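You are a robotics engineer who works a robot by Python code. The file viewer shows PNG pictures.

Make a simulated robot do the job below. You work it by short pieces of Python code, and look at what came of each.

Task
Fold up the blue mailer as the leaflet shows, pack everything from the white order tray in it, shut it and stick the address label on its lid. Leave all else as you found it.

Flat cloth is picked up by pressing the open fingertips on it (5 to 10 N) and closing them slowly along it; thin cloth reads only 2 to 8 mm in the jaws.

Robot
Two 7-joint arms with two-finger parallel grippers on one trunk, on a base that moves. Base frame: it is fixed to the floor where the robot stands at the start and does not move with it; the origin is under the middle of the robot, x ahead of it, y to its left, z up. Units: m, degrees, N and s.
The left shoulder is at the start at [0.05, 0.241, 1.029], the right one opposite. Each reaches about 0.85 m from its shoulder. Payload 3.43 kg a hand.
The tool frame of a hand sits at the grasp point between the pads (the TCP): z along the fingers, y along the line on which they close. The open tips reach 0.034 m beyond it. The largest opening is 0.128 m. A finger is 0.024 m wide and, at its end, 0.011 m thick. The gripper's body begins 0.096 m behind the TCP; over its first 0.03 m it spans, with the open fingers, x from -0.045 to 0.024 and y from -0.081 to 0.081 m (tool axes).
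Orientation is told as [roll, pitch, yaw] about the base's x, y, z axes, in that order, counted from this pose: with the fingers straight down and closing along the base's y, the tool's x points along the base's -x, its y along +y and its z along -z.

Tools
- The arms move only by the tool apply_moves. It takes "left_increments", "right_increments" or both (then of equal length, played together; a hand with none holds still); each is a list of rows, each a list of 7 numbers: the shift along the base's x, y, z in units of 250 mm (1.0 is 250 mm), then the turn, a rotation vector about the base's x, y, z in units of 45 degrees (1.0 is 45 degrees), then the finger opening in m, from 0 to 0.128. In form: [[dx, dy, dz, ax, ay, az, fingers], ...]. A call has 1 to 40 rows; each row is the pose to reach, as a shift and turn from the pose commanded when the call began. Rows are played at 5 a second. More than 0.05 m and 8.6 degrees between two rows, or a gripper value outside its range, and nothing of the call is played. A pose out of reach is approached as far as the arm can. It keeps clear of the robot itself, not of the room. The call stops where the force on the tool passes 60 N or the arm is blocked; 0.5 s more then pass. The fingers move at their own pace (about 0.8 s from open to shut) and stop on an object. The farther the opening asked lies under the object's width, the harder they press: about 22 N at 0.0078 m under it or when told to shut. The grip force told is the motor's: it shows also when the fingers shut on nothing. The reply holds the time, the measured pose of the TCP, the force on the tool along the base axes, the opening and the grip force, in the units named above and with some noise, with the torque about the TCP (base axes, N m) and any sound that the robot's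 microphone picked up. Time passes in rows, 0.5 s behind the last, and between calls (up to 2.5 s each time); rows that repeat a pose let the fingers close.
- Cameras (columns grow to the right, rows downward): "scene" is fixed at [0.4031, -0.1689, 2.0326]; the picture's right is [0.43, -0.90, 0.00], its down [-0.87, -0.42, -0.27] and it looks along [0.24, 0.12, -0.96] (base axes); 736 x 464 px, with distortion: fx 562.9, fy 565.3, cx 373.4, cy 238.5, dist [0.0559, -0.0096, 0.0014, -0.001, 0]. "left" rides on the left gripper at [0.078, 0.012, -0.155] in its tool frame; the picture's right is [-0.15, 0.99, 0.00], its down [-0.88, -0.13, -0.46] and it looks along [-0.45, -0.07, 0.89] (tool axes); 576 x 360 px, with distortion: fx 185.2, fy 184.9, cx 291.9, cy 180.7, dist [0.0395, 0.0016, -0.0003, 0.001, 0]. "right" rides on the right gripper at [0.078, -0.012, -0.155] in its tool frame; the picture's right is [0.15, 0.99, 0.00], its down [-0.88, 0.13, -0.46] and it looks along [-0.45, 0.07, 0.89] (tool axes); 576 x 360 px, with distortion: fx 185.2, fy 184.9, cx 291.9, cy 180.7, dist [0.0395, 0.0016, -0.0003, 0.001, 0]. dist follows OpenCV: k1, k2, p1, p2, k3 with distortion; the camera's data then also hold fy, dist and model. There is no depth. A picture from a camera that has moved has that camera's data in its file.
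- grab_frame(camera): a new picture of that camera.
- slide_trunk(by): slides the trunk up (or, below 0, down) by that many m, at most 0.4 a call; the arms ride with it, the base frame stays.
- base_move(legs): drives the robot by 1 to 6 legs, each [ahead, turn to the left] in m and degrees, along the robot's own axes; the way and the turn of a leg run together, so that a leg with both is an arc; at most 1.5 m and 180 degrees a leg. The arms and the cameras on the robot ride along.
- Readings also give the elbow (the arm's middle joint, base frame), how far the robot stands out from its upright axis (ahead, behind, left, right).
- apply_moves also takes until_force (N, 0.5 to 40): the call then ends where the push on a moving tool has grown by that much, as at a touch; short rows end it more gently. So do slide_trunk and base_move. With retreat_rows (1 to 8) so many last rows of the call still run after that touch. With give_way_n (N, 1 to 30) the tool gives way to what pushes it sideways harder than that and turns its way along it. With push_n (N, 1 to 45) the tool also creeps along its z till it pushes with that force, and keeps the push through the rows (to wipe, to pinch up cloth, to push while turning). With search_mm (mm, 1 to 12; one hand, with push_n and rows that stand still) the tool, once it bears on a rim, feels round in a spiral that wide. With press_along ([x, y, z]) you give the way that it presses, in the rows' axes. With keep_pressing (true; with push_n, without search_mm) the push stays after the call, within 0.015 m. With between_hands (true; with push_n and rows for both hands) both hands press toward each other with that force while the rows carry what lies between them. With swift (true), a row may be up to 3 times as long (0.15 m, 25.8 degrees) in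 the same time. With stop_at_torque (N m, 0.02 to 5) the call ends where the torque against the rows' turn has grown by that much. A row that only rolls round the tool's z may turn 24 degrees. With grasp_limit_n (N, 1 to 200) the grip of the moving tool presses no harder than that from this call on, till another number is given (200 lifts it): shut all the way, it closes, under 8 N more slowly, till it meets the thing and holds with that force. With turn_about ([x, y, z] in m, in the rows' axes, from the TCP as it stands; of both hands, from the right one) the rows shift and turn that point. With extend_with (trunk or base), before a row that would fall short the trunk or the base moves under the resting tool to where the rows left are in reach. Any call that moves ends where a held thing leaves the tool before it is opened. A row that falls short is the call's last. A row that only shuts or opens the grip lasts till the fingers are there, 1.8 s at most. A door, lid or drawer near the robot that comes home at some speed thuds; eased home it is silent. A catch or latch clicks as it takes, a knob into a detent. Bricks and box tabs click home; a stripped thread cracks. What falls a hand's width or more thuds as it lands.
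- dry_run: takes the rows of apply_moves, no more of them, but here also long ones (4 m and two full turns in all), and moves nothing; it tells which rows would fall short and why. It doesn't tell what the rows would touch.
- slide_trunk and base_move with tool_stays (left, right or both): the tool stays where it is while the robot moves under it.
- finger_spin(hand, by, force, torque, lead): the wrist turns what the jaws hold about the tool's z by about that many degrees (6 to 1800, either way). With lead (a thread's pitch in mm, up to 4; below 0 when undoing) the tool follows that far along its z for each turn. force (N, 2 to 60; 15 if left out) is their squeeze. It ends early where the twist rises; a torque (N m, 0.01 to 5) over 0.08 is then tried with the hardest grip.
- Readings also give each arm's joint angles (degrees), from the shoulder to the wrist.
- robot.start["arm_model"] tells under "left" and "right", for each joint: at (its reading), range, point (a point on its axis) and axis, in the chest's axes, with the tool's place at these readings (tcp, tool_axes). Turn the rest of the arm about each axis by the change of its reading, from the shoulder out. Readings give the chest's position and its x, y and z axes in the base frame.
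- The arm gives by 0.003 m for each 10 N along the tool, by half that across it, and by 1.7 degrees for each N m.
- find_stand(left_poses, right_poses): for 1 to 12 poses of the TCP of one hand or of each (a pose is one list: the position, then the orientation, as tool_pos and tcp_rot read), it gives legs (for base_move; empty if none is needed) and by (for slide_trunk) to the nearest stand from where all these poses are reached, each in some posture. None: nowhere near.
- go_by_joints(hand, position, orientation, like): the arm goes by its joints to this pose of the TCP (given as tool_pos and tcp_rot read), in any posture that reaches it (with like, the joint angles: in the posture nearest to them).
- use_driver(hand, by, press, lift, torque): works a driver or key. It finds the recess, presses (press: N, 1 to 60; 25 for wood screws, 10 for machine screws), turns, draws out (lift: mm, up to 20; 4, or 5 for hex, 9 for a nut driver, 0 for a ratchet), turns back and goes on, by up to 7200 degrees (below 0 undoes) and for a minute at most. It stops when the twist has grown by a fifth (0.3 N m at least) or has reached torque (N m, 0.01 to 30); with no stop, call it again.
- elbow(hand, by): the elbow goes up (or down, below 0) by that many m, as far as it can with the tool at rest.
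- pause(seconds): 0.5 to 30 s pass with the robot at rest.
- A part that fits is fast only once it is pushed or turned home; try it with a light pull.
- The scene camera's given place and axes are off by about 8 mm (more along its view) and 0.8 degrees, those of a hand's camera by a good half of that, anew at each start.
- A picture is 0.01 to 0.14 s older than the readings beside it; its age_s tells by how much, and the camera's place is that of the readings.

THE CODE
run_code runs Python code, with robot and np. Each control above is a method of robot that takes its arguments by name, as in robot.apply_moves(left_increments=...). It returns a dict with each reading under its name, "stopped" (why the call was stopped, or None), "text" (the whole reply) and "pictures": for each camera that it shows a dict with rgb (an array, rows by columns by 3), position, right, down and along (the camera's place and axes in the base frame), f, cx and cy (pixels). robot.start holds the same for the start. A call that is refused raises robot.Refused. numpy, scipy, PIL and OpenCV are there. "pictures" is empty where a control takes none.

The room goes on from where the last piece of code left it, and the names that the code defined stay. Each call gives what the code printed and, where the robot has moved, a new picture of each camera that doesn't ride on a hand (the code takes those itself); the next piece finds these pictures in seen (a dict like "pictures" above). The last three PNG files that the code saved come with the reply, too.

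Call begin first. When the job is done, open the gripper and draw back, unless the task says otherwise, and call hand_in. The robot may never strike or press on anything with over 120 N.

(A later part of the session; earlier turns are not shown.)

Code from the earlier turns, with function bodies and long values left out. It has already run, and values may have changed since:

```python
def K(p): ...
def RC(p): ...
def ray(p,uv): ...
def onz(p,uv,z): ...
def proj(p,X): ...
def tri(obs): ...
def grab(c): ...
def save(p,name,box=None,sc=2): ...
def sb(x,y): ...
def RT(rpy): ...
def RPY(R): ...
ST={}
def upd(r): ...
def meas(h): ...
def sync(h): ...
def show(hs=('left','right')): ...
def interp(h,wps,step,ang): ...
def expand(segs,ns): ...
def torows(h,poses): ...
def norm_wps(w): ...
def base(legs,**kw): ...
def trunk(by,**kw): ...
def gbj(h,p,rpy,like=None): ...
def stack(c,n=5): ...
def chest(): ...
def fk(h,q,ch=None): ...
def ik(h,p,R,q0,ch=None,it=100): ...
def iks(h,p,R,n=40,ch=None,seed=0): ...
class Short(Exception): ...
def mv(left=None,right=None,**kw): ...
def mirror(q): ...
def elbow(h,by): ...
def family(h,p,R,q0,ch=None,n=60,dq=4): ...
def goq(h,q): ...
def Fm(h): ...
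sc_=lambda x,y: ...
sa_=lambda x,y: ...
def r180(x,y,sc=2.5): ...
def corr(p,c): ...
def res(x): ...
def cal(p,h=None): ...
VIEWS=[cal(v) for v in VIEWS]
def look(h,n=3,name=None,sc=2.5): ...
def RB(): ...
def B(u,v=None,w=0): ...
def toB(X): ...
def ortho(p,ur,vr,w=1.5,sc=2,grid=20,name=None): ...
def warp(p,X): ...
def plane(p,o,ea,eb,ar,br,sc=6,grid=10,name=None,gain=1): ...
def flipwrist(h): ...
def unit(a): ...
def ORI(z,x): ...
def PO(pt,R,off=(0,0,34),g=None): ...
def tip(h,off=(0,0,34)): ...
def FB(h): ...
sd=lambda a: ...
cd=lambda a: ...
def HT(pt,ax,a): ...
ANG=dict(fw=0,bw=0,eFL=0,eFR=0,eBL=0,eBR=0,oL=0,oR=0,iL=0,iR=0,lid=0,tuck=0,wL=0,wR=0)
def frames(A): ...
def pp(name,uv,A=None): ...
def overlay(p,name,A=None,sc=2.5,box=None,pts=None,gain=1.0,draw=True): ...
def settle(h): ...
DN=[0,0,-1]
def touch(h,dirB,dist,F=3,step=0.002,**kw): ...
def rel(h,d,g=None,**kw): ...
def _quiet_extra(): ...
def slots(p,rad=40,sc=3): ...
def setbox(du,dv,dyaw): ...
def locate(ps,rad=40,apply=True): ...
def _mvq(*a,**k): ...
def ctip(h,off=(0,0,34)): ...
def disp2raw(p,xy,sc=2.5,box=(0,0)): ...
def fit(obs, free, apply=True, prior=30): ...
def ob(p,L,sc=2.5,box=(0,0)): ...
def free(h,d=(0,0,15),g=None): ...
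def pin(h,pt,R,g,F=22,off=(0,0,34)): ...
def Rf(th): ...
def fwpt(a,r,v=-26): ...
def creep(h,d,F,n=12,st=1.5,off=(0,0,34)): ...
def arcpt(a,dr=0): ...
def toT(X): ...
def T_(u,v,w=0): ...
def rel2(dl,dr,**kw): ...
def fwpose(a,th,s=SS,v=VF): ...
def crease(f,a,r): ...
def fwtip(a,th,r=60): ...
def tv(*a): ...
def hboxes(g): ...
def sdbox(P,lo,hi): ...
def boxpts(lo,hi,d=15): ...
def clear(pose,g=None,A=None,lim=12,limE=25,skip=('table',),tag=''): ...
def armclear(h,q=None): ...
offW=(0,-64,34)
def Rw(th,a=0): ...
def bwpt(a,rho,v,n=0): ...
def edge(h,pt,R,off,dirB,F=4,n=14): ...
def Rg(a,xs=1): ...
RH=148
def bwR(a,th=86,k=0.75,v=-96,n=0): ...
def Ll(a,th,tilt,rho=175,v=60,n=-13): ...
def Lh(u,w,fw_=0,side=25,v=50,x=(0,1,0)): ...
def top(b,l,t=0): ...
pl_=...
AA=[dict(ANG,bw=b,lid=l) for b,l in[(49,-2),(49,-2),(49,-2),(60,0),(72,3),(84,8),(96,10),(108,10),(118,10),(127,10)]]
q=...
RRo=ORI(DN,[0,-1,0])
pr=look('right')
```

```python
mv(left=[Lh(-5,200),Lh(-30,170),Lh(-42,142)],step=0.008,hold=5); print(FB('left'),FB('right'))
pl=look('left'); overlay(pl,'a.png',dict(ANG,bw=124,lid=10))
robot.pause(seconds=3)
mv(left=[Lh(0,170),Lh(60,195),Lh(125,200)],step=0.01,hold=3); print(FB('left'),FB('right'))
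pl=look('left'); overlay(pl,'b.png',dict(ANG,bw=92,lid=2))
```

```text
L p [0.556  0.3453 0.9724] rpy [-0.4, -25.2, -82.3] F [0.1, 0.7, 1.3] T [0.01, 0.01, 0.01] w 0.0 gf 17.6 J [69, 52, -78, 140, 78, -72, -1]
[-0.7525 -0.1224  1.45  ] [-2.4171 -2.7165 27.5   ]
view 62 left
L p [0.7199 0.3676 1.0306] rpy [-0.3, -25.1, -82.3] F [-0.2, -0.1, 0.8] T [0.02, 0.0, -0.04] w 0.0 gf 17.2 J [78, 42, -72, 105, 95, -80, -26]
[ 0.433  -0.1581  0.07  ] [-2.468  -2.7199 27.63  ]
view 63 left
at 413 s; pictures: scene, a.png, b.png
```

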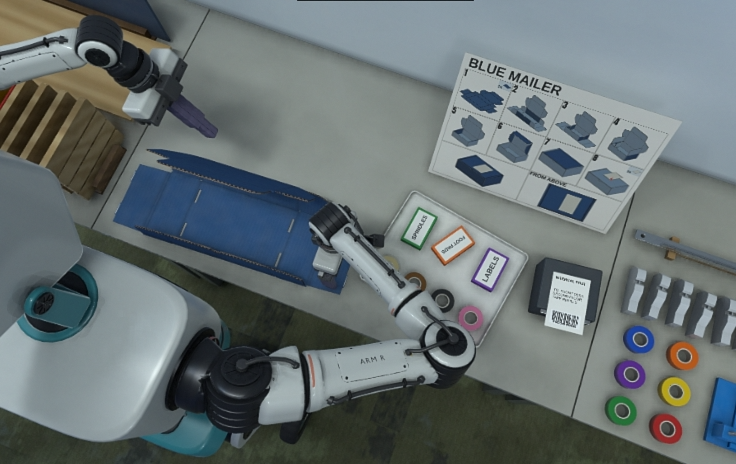

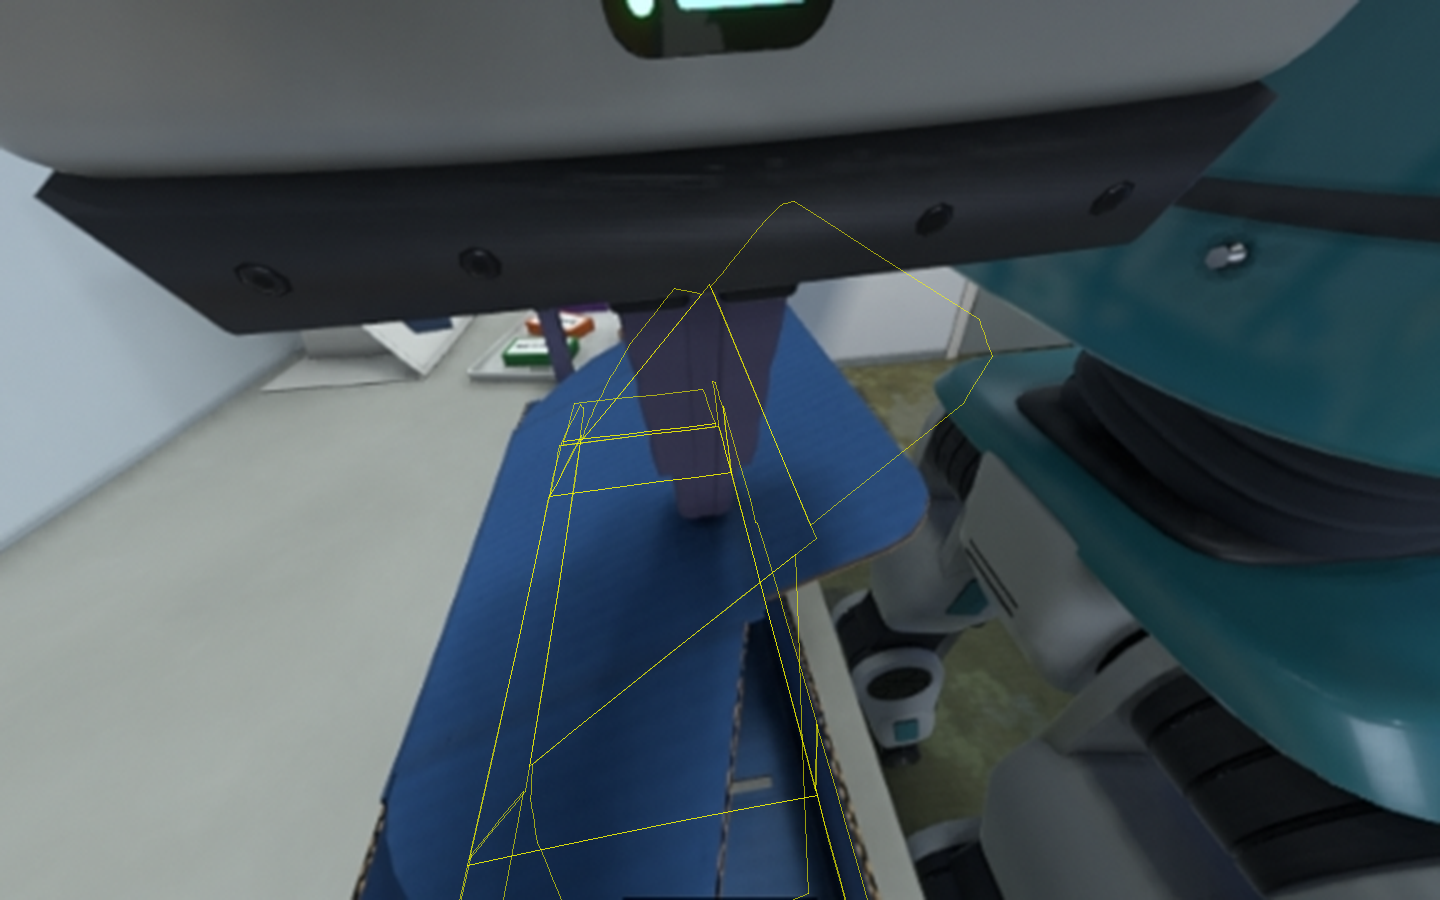

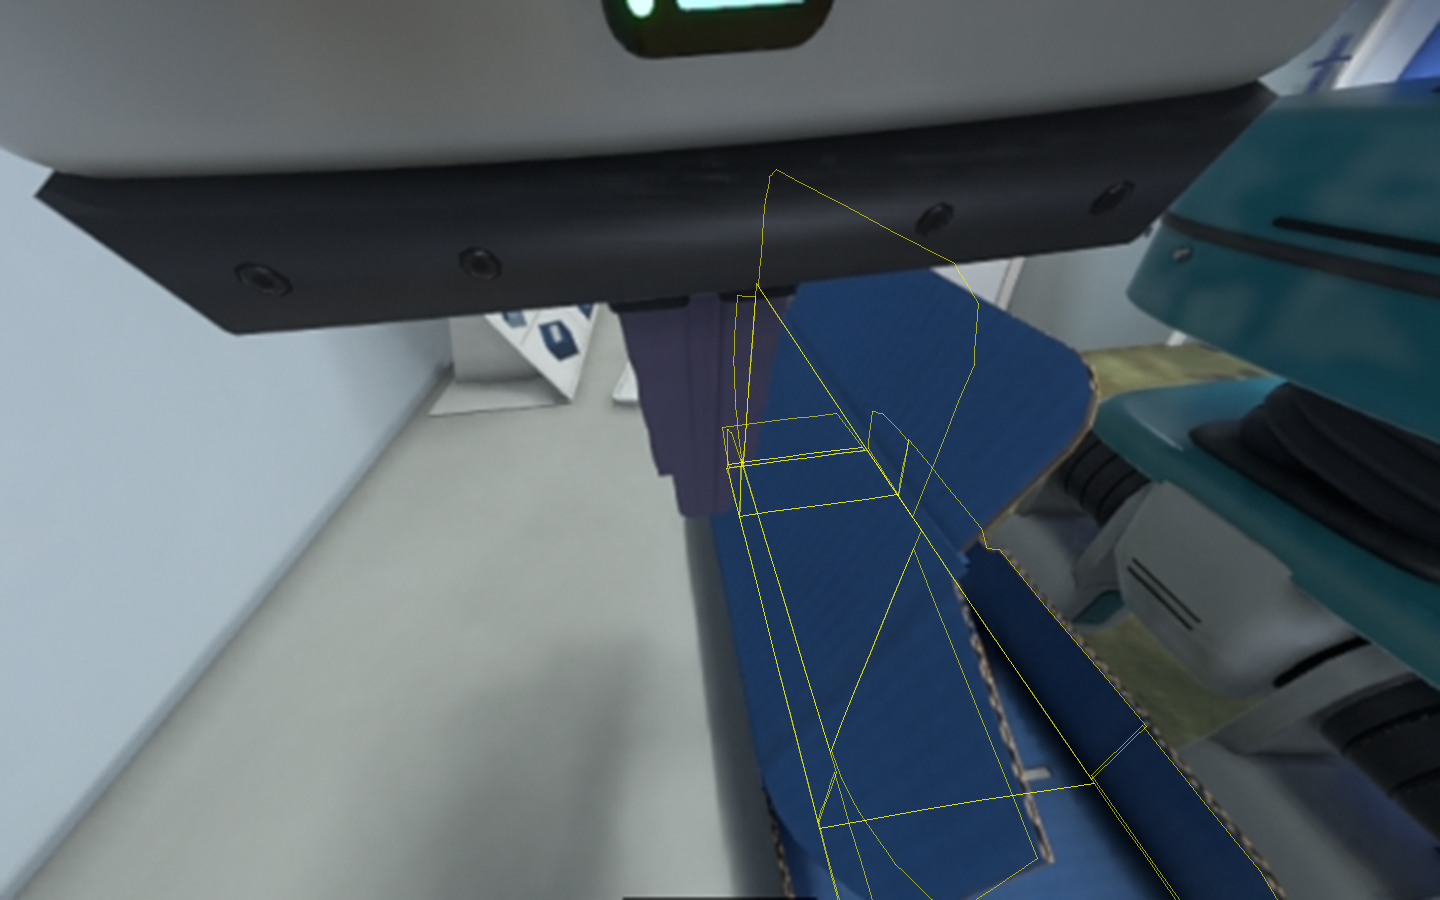

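```python
ANG.update(bw=85,lid=50)
fit(ob(VIEWS[62],[('bw',(153,118),(385,800)),('lid',(308,110),(767,617))]),['bw','lid'],apply=False)
ANG.update(bw=80,lid=25)
fit(ob(VIEWS[63],[('bw',(153,118),(765,790)),('lid',(308,110),(968,570)),('wL',(278,174),(1050,860))]),['bw','lid','wL'])
overlay(VIEWS[63],'a.png',gain=1.3); overlay(look('scene'),'b.png',box=(100,100,380,310),sc=5,gain=1.3)
```

```text
{'bw': np.float64(86.7), 'lid': np.float64(68.4)} [0. 0. 0.] res [[0.7, -2.2], [-1.0, 0.9]]
{'bw': np.float64(65.1), 'lid': np.float64(49.4), 'wL': np.float64(-0.3)} [0. 0. 0.] res [[-0.3, 0.2], [-0.4, 1.9], [-0.2, -4.9]]
view 64 scene
at 413 s; pictures: a.png, b.png
```

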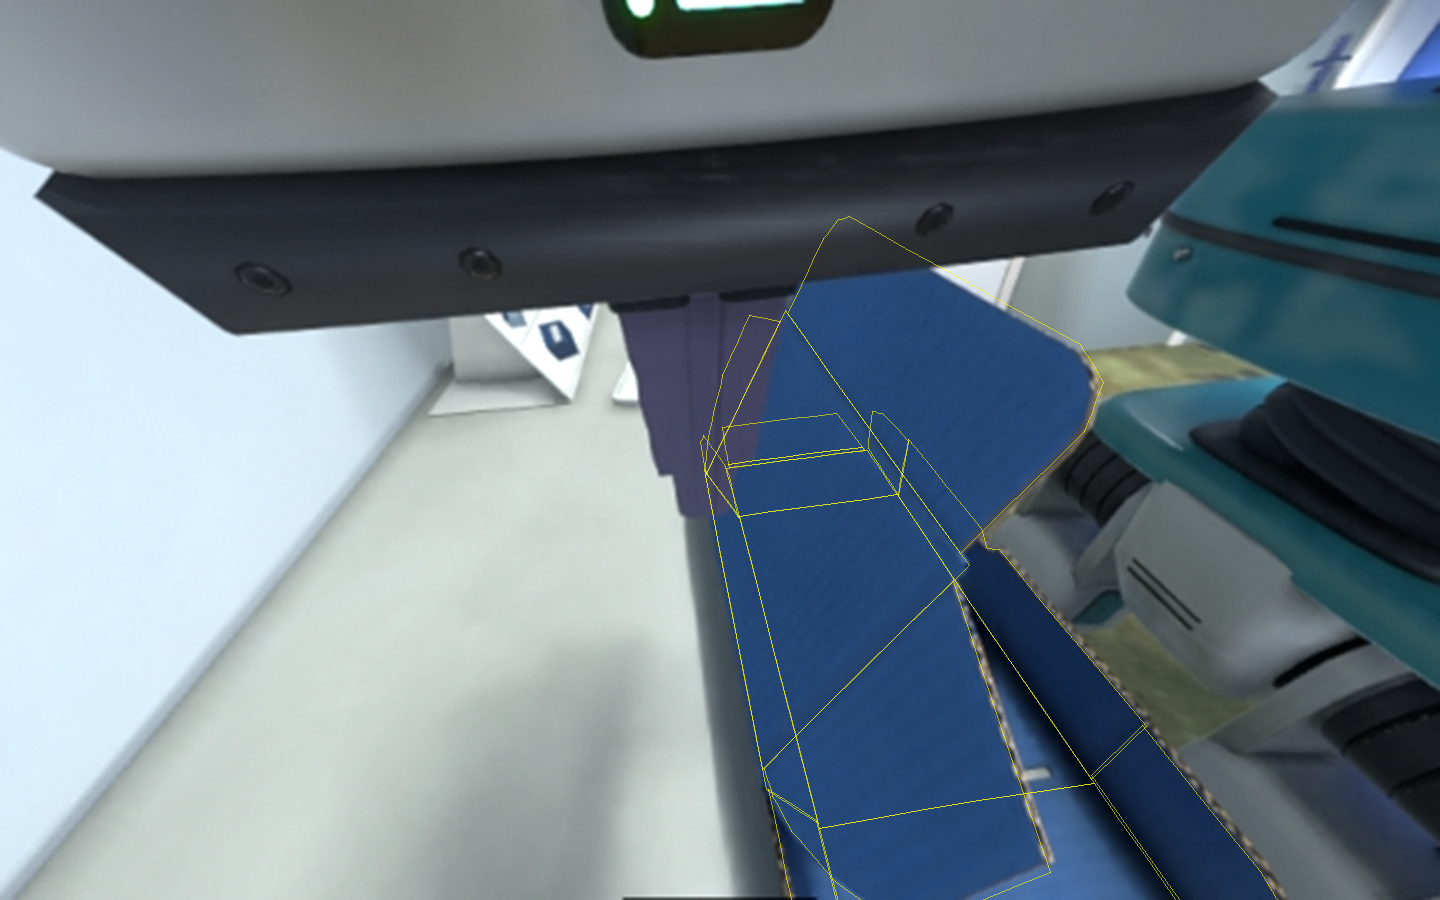

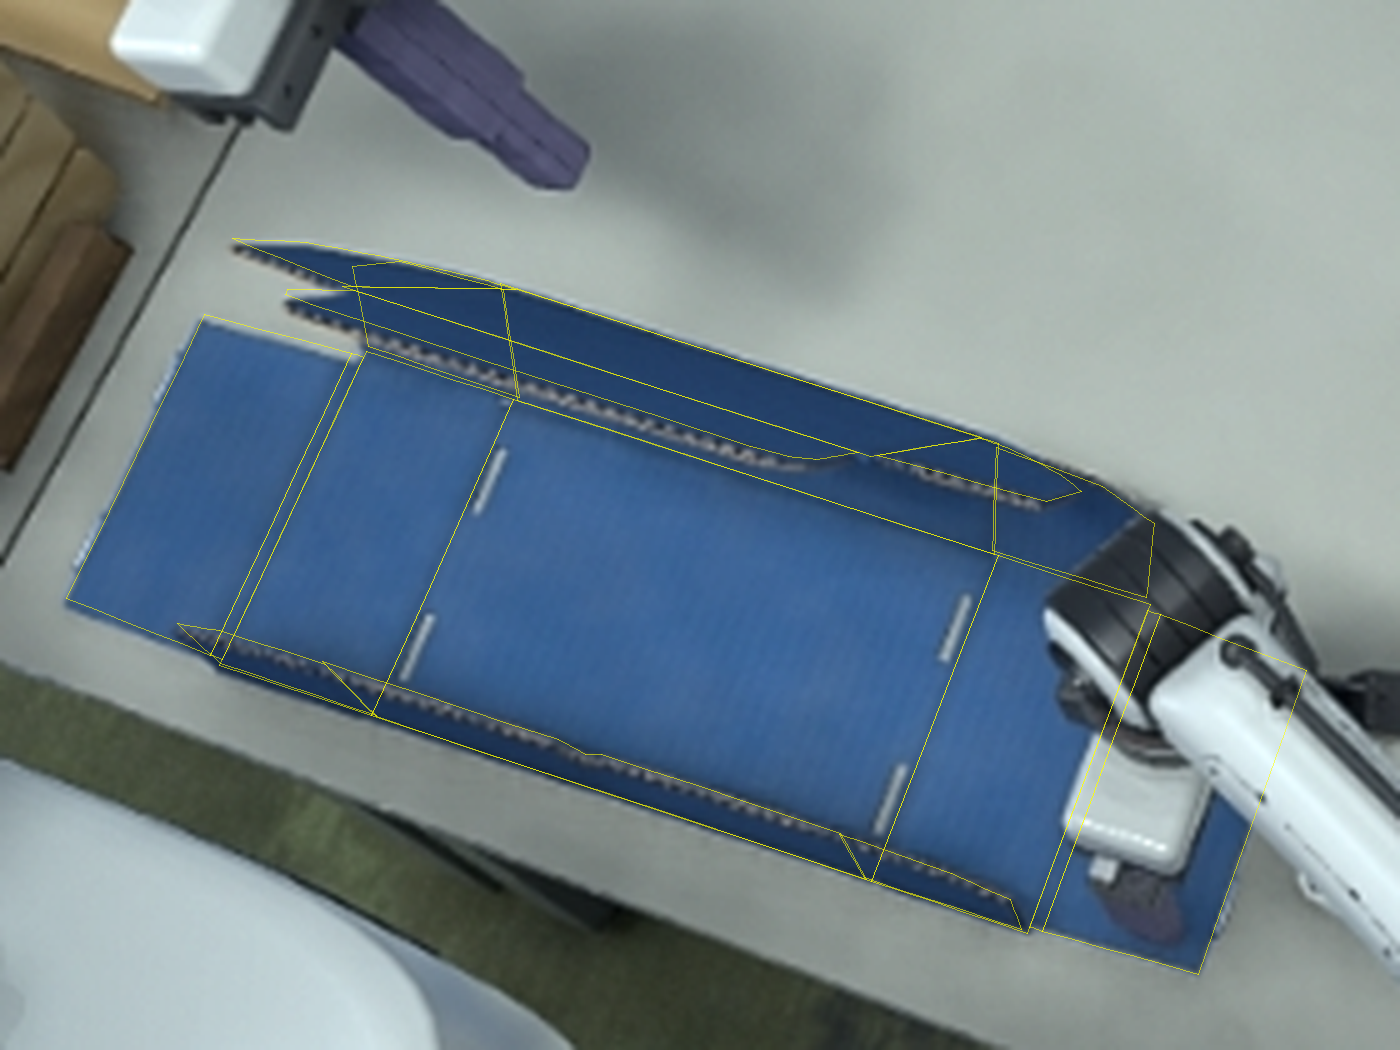

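```python
free('right',(0,0,40))
mv(left=[Lh(150,330,0,25),Lh(20,350,0,20)],step=0.03,quiet=True)
base([[-0.04,0]])
RN=ORI(DN,[-1,0,0])
pL=[PO([-60,60,300],RN,g=0.128),PO([-45,15,200],RN,g=0.128),PO([-35,10,100],RN,g=0.128),PO([-25,10,15],RN,g=0.128)]
mv(left=pL,dry=True)
for x in pL: clear(x,tag='L')
def Rb_(t,side=0,x=(0,-1,0)): return ORI([-sd(t),sd(side),-cd(t)*cd(side)],x)
def bwp(a,t=33,side=15,r=58,v=-35): return PO(bwpt(a,r,v,-2),Rb_(t,side),(0,11,34),g=0.0)
pR=[PO([60,-260,120],ORI(DN,[0,-1,0]),g=0.0),PO([170,-230,130],Rb_(15,15),g=0.0),PO([150,-35,70],Rb_(25,15),g=0.0),bwp(60,28),bwp(80),bwp(100),bwp(115),bwp(128)]
mv(right=pR,dry=True)
q=ST['right_joint angles']
for x,(b,l) in zip(pR,[(65,40)]*4+[(80,20),(100,-3),(115,-19),(128,-33)]):
    q,ok=ik('right',x[0],x[1],q); clear(x,A=dict(ANG,bw=b,lid=l),tag=(b,ok,q.round().tolist(),armclear('right',q)))
```

```text
!! off right 0.0132 0.2
None [0.2389, 0.2411, 4.6] [0.423, 0.28, 0.492, 0.558]
dry 25 every row is in reach
L {}
L {}
L {'body/tuck': 9}
L {'wrist/tuck': -1}
dry 23 right hand would fall short: row 16, 17, 18, 19, 20 (row 16: the arm is stretched; short by 0.007 m and 0.0 degrees; another posture of the arm reaches the last pose; with extend_with the robot looks for a place from which the rows are in reach)
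(65, True, [72.0, 51.0, -74.0, 107.0, 80.0, -95.0, -39.0], {}) {}
(65, True, [79.0, 24.0, -72.0, 45.0, 92.0, -102.0, -70.0], {}) {}
(65, False, [78.0, -14.0, -75.0, 2.0, 92.0, -100.0, -73.0], {}) {}
(65, False, [75.0, -14.0, -74.0, 4.0, 92.0, -100.0, -72.0], {}) {'f+/bw': 7, 'f+/lid': 8}
(80, False, [75.0, -15.0, -73.0, 2.0, 92.0, -104.0, -72.0], {}) {'f+/bw': 2, 'f-/bw': 11, 'f+/lid': 8}
(100, False, [74.0, -15.0, -74.0, 2.0, 92.0, -105.0, -71.0], {}) {'f+/bw': 1, 'f-/bw': 8, 'f+/lid': 12}
(115, False, [73.0, -15.0, -74.0, 2.0, 93.0, -105.0, -71.0], {}) {'f+/bw': 1, 'f-/bw': 6}
(128, False, [72.0, -15.0, -76.0, 2.0, 94.0, -105.0, -71.0], {}) {'f+/bw': 1, 'f-/bw': 3}
at 421 s; pictures: scene
```

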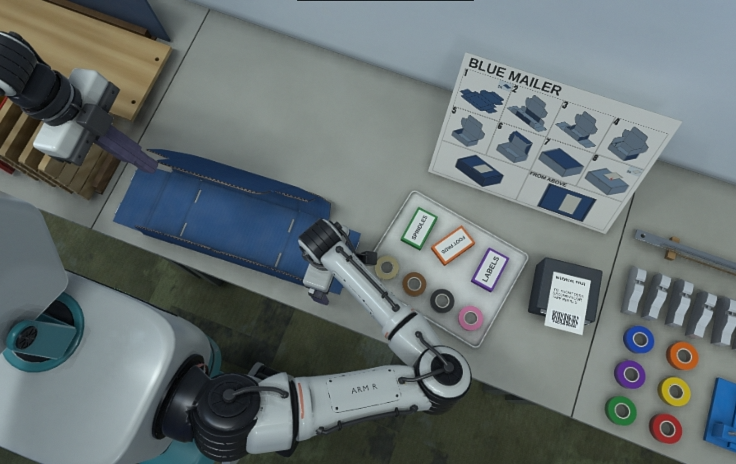

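```python
mv(right=[PO([20,-260,130],ORI(DN,[0,-1,0]),g=0.0)],quiet=True)
trunk(-0.10,tool_stays='both')
def bwp(a,t=33,side=35,r=58,v=-35): return PO(bwpt(a,r,v,-2),Rb_(t,side),(0,11,34),g=0.0)
pR=[PO([170,-230,110],Rb_(10,25),g=0.0),PO([145,-35,65],Rb_(20,35),g=0.0),bwp(58,28),bwp(80,28),bwp(100,30),bwp(115),bwp(128)]
mv(right=pR,dry=True); mv(left=pL,dry=True)
q=ST['right_joint angles']
for x,(b,l) in zip(pR,[(65,40)]*3+[(80,20),(100,-3),(115,-19),(128,-33)]):
    q,ok=ik('right',x[0],x[1],q); clear(x,A=dict(ANG,bw=b,lid=l),tag=(b,ok,q.round().tolist(),armclear('right',q)))
```

```text
None [0.2345, 0.2418, 1.1253] [-0.297, 0.104]
dry 19 every row is in reach
dry 25 every row is in reach
(65, True, [82.0, 32.0, -65.0, 53.0, 99.0, -104.0, -67.0], {}) {}
(65, True, [75.0, 12.0, -65.0, 46.0, 105.0, -97.0, -52.0], {}) {}
(65, True, [73.0, 9.0, -66.0, 37.0, 107.0, -102.0, -53.0], {}) {'f+/bw': 8, 'f+/lid': 11}
(80, True, [71.0, 14.0, -65.0, 50.0, 108.0, -100.0, -46.0], {}) {'f+/bw': 1, 'f-/bw': 10, 'f+/lid': 8}
(100, True, [69.0, 16.0, -64.0, 56.0, 110.0, -100.0, -42.0], {}) {'f+/bw': -1, 'f-/bw': 5}
(115, True, [68.0, 17.0, -65.0, 57.0, 111.0, -101.0, -40.0], {}) {'f+/bw': -2, 'f-/bw': 2}
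(128, True, [66.0, 19.0, -65.0, 61.0, 111.0, -99.0, -39.0], {}) {'f+/bw': -2, 'f-/bw': 0}
at 425 s; pictures: scene
```

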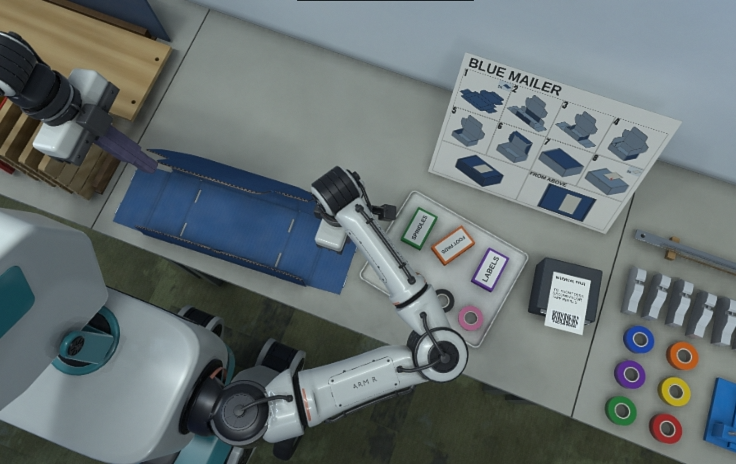

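```python
mv(left=[PO([-50,60,340],RN,g=0.128)]+pL[:3],right=[(None,None,None)]*3+pR[:1],step=0.025,quiet=True)
mv(left=[PO([-35,10,20],RN)],step=0.015,quiet=True); settle('left')
pin('left',(-28,10),RN,0.128,F=28)
mv(right=pR[1:2],quiet=True); settle('right'); pr=look('right'); locate([look('left'),look('scene')]); overlay(pr,'a.png')
mv(right=[bwp(58,28),bwp(70,28),bwp(80,28),bwp(90,29),bwp(105,31)],step=0.006,hold=3); print(FB('right'),FB('left'))
pr=look('right'); overlay(pr,'b.png',dict(ANG,bw=105,lid=-5))
```

```text
STOPPED: stopped in row 9 (left hand): the force on the tool changed by as much as was asked; the commanded pose now lies on the row's line, as far along as the tool got
pin [-29.5056  11.3113   2.7   ] [-3.5463  3.4649 24.48  ]
view 65 right
view 66 left
view 67 scene
[([-42.0, -114.5], [-0.5, -0.2]), ([42.0, -114.5], [-0.8, 0.5])]
box [0.6052 0.2861 0.8   ] 8.0 moved -1.5 0.2 0.46
R p [0.7084 0.2454 0.8746] rpy [41.1, -26.7, 76.5] F [6.7, 1.7, -1.6] T [0.03, -0.2, -0.1] w 0.0 gf 17.3 J [69, 16, -65, 55, 110, -100, -43]
[ 7.3005  0.499  -0.95  ] [-4.0521  3.8614 28.4   ]
view 68 right
at 449 s; pictures: scene, a.png, b.png
```

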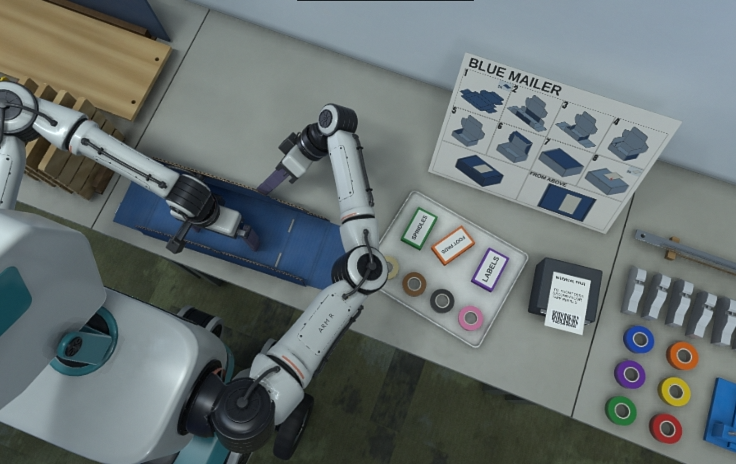

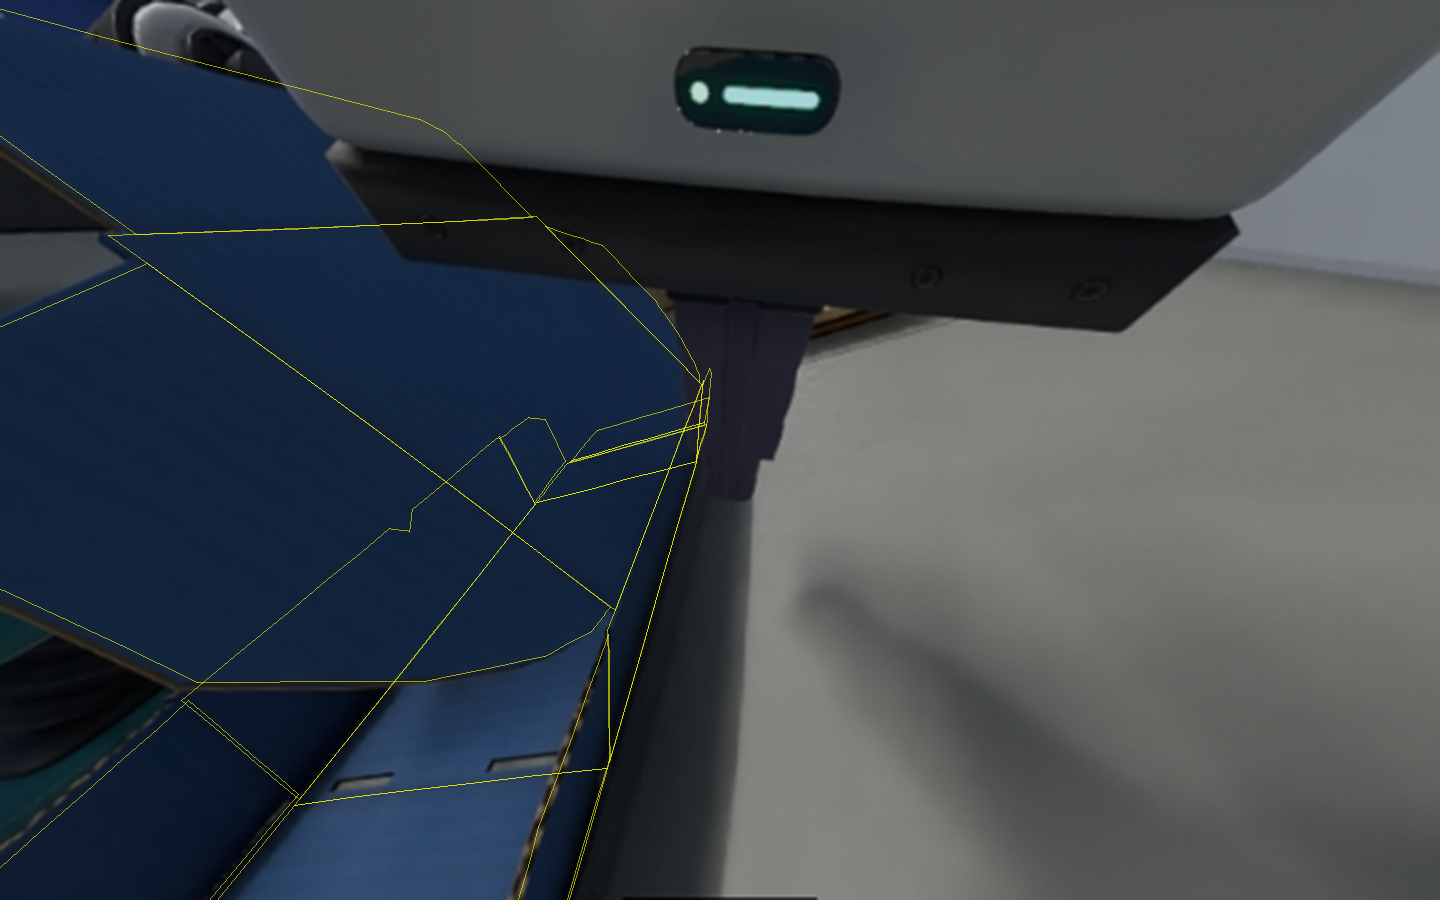

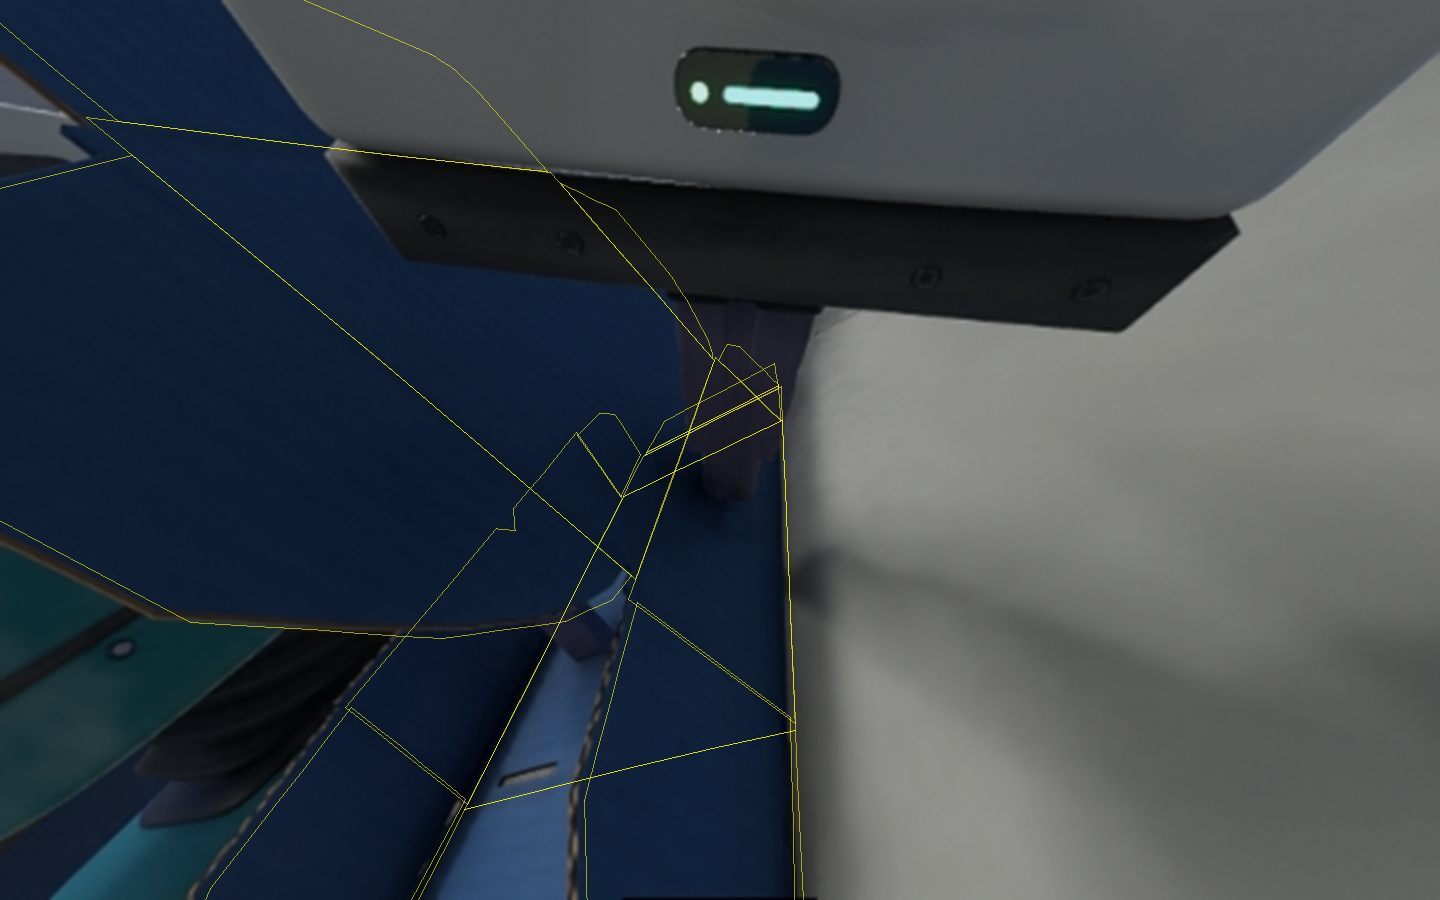

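```python
mv(right=[bwp(115,32),bwp(123,33),bwp(130,33)],step=0.006,hold=5); print(FB('right'),FB('left'))
pr=look('right'); overlay(pr,'a.png',dict(ANG,bw=130,lid=-33),gain=1.4)
robot.pause(seconds=3)
mv(right=[bwp(115,32),bwp(100,30),bwp(85,28),bwp(65,28)],step=0.006,hold=3); print(FB('right'),FB('left'))
pr=look('right'); overlay(pr,'b.png',dict(ANG,bw=92,lid=-5),gain=1.4)
```

```text
R p [0.6877 0.2421 0.8648] rpy [43.4, -25.8, 75.2] F [10.5, 1.6, 2.3] T [0.03, -0.18, -0.07] w 0.0 gf 17.2 J [66, 18, -65, 60, 111, -99, -40]
[10.9005 -0.4713  1.77  ] [-4.2962  4.2087 28.88  ]
view 69 right
R p [0.7438 0.2496 0.8712] rpy [38.6, -27.6, 77.9] F [0.5, 1.2, 0.0] T [-0.02, 0.01, 0.0] w 0.0 gf 17.4 J [72, 9, -65, 38, 107, -102, -52]
[-0.2048 -0.0924  0.43  ] [-4.0052  3.7639 27.69  ]
view 70 right
at 458 s; pictures: scene, a.png, b.png
```

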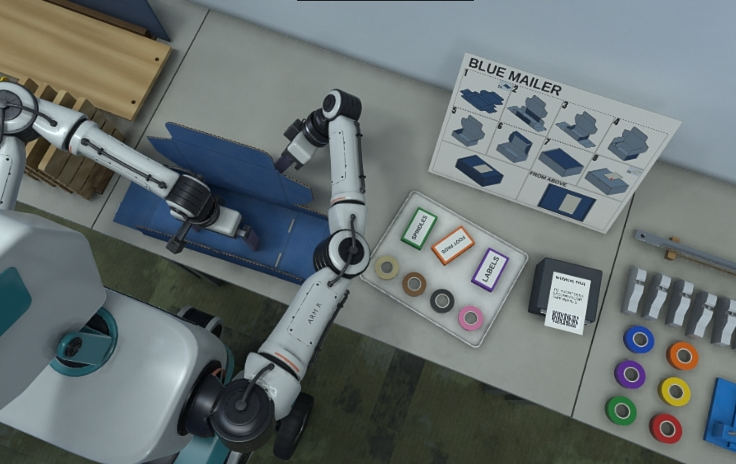

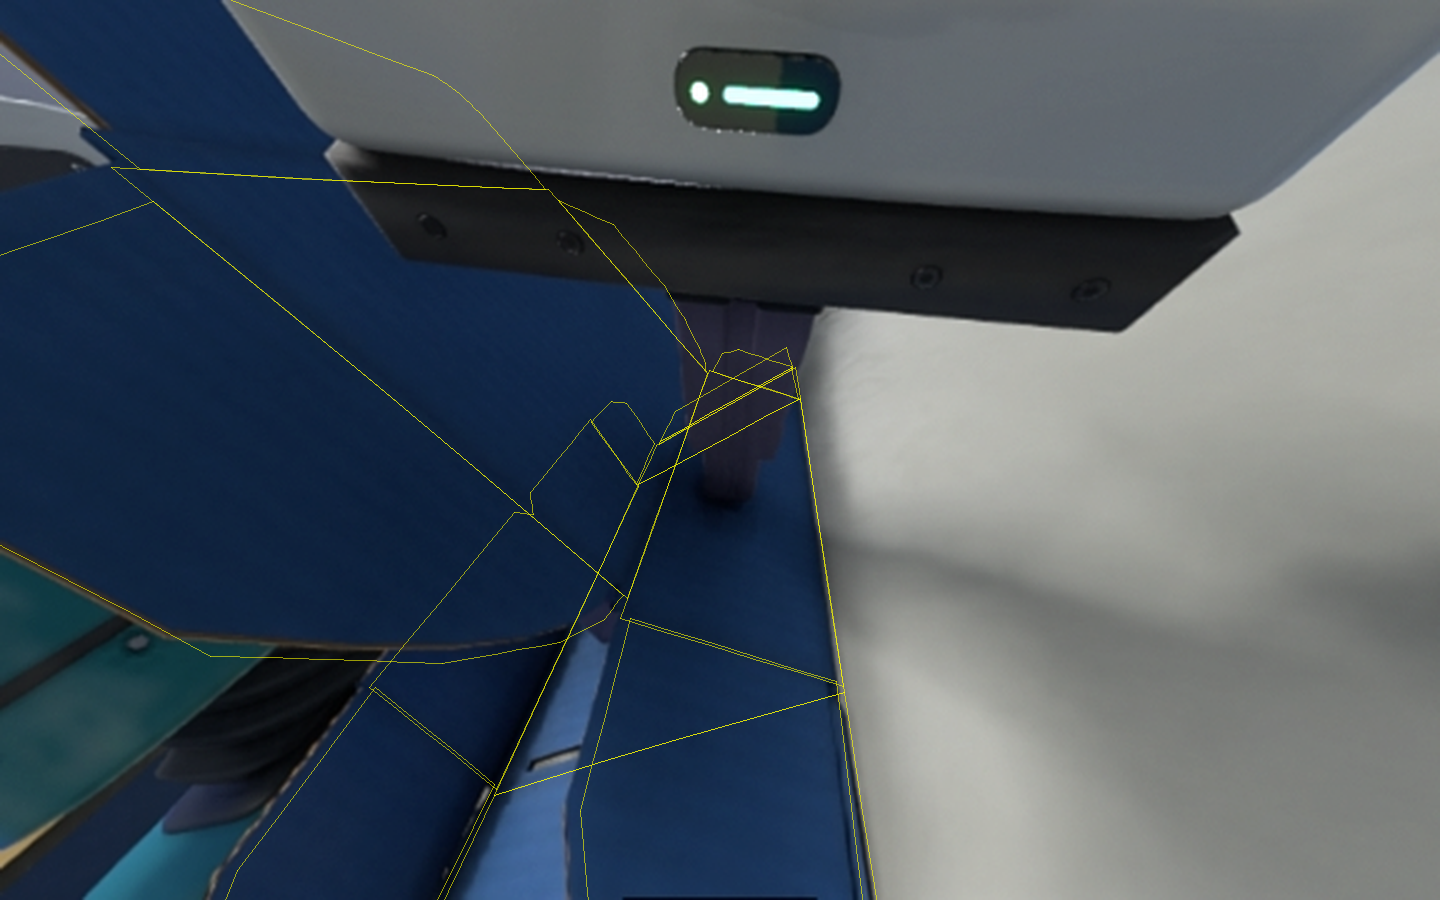

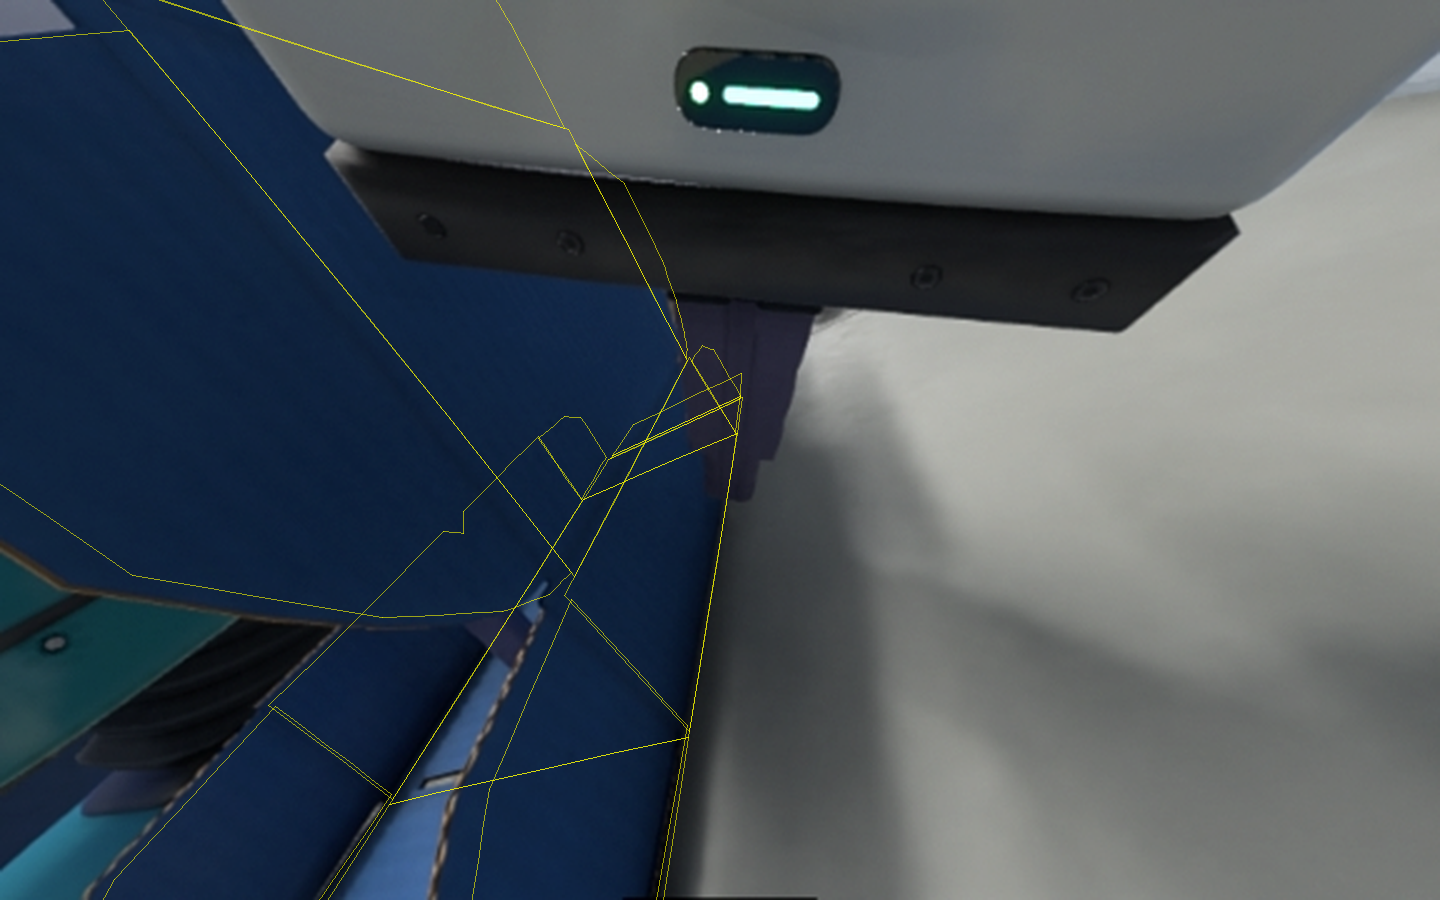

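```python
ANG.update(bw=100,lid=-12)
free('left',(0,0,25))
mv(right=[PO([150,-60,70],Rb_(20,35)),PO([170,-240,120],Rb_(10,25)),PO([0,-270,150],ORI([0,0.35,-1],[0,-1,0]),g=0.128)],quiet=True)
mv(left=[PO([-30,10,110],RN),PO([-30,100,170],RN)],hold=2,quiet=True)
pl=look('left');pr=look('right');ps=look('scene'); locate([pl,pr,ps])
overlay(pl,'a.png',gain=1.2);overlay(pr,'b.png',gain=1.3)
```

```text
!! off left 0.0134 0.1
view 71 left
view 72 right
view 73 scene
[([-42.0, 114.5], [0.2, -0.2]), ([-42.0, -114.5], [0.4, -0.3]), ([42.0, -114.5], [1.0, -0.6]), ([-42.0, 114.5], [0.6, -0.3]), ([-42.0, -114.5], [0.0, -0.1]), ([42.0, -114.5], [-0.2, -0.2])]
box [0.6056 0.2859 0.8   ] 7.97 moved 0.4 -0.3 -0.03
at 467 s; pictures: scene, a.png, b.png
```

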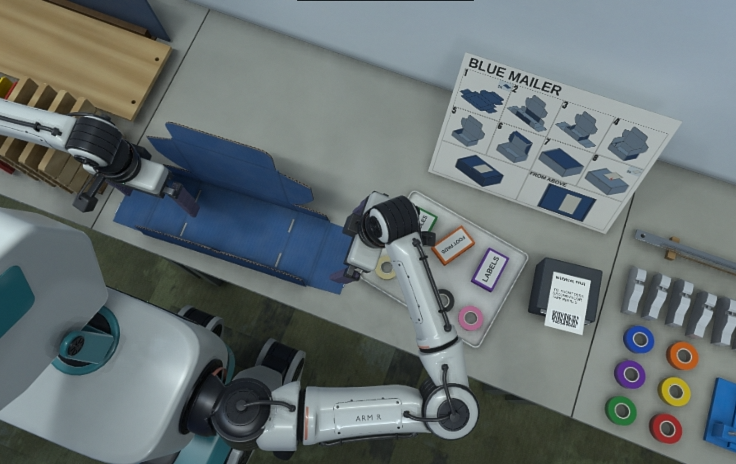

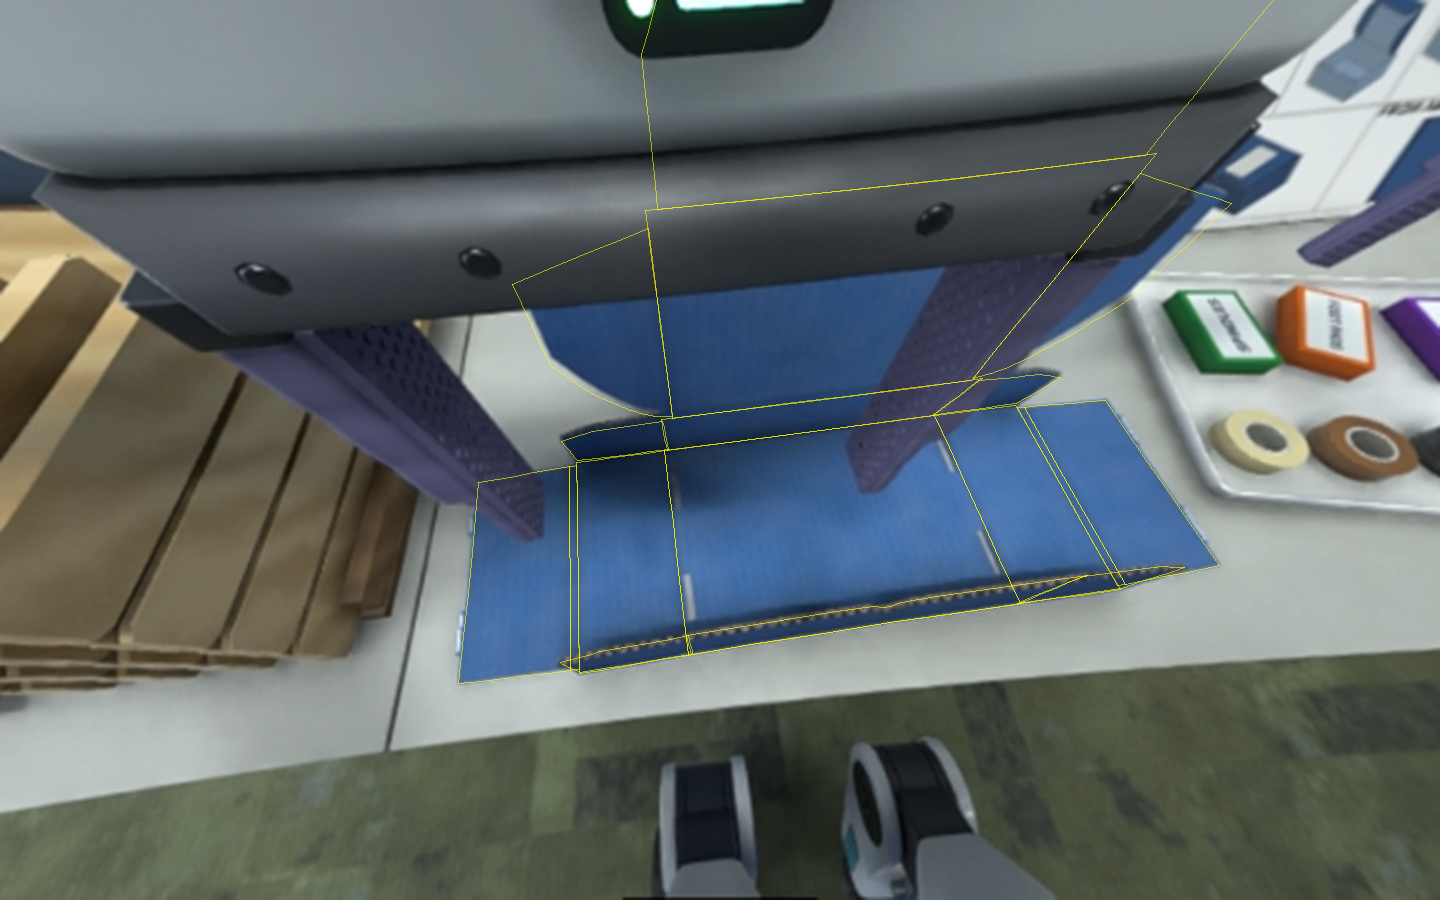

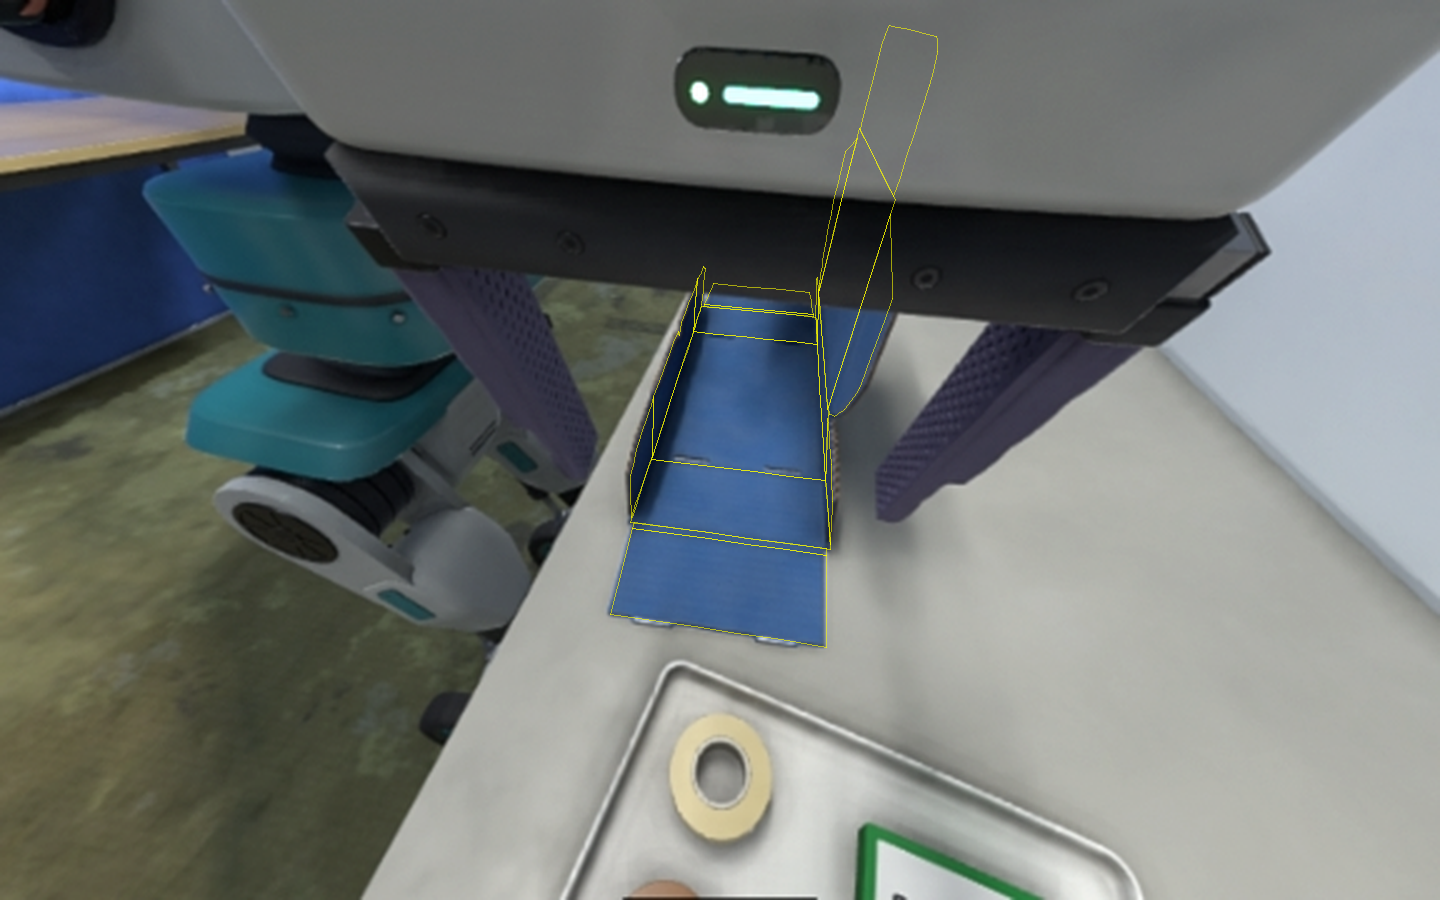

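```python
ANG.update(fw=92,bw=97,lid=-10)
RLo=ORI(DN,[0,1,0]);RRo=ORI(DN,[0,-1,0])
def support(R,nB,g=0.0):
    n=RB()@nB; return 12*abs(n@R[:,0])+(11+g*500)*abs(n@R[:,1])
def earpose(fb,sg,e,R,r=52,w=28):
    # fb=-1 front,+1 back ; sg=+1 left
    d=np.array([-fb*sd(e),sg*cd(e),0]); n=np.array([fb*cd(e),sg*sd(e),0])
    c=np.array([fb*80,sg*117,w])+d*r+n*(1.5+support(R,n)); return PO(c,R,g=0.0)
mv(left=[PO([-15,70,130],RLo,g=0.07),PO([-15,70,25],RLo,g=0.07)],right=[PO([-110,-200,120],RRo,g=0.0),PO([-110,-175,90],RRo,g=0.0)],quiet=True)
settle('left'); pin('left',(-15,70),RLo,0.07,F=25)
es=[-12,0,15,30,45,60,75,90,102,114]
for e in es: clear(earpose(-1,-1,e,RRo),A=dict(ANG,eFR=max(e,0)),lim=8,tag=e)
mv(right=[earpose(-1,-1,e,RRo) for e in es],dry=True)
```

```text
!! off left 0.0055 0.3
STOPPED: stopped in row 6 (left hand): the force on the tool changed by as much as was asked; the commanded pose now lies on the row's line, as far along as the tool got
pin [-12.9835  73.2364   2.5001] [-1.2961  3.7256 21.97  ]
-12 {}
0 {'f-/eFR': 3, 'F-/eFR': 6}
15 {'f-/eFR': 3, 'F-/eFR': 6}
30 {'f-/eFR': 3, 'F-/eFR': 7}
45 {'f-/eFR': 2, 'F-/eFR': 8}
60 {'f+/eFR': 8, 'f-/eFR': 2}
75 {'f+/eFR': 5, 'f-/eFR': 2}
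90 {'f+/eFR': 2, 'f-/eFR': 2, 'F+/eFR': 6, 'F-/eFR': 8}
102 {'f+/eFR': 1, 'f-/eFR': 3, 'F+/eFR': 6}
114 {'f+/eFR': 1, 'f-/eFR': 5, 'F+/eFR': 7}
dry 12 every row is in reach
at 478 s; pictures: scene
```

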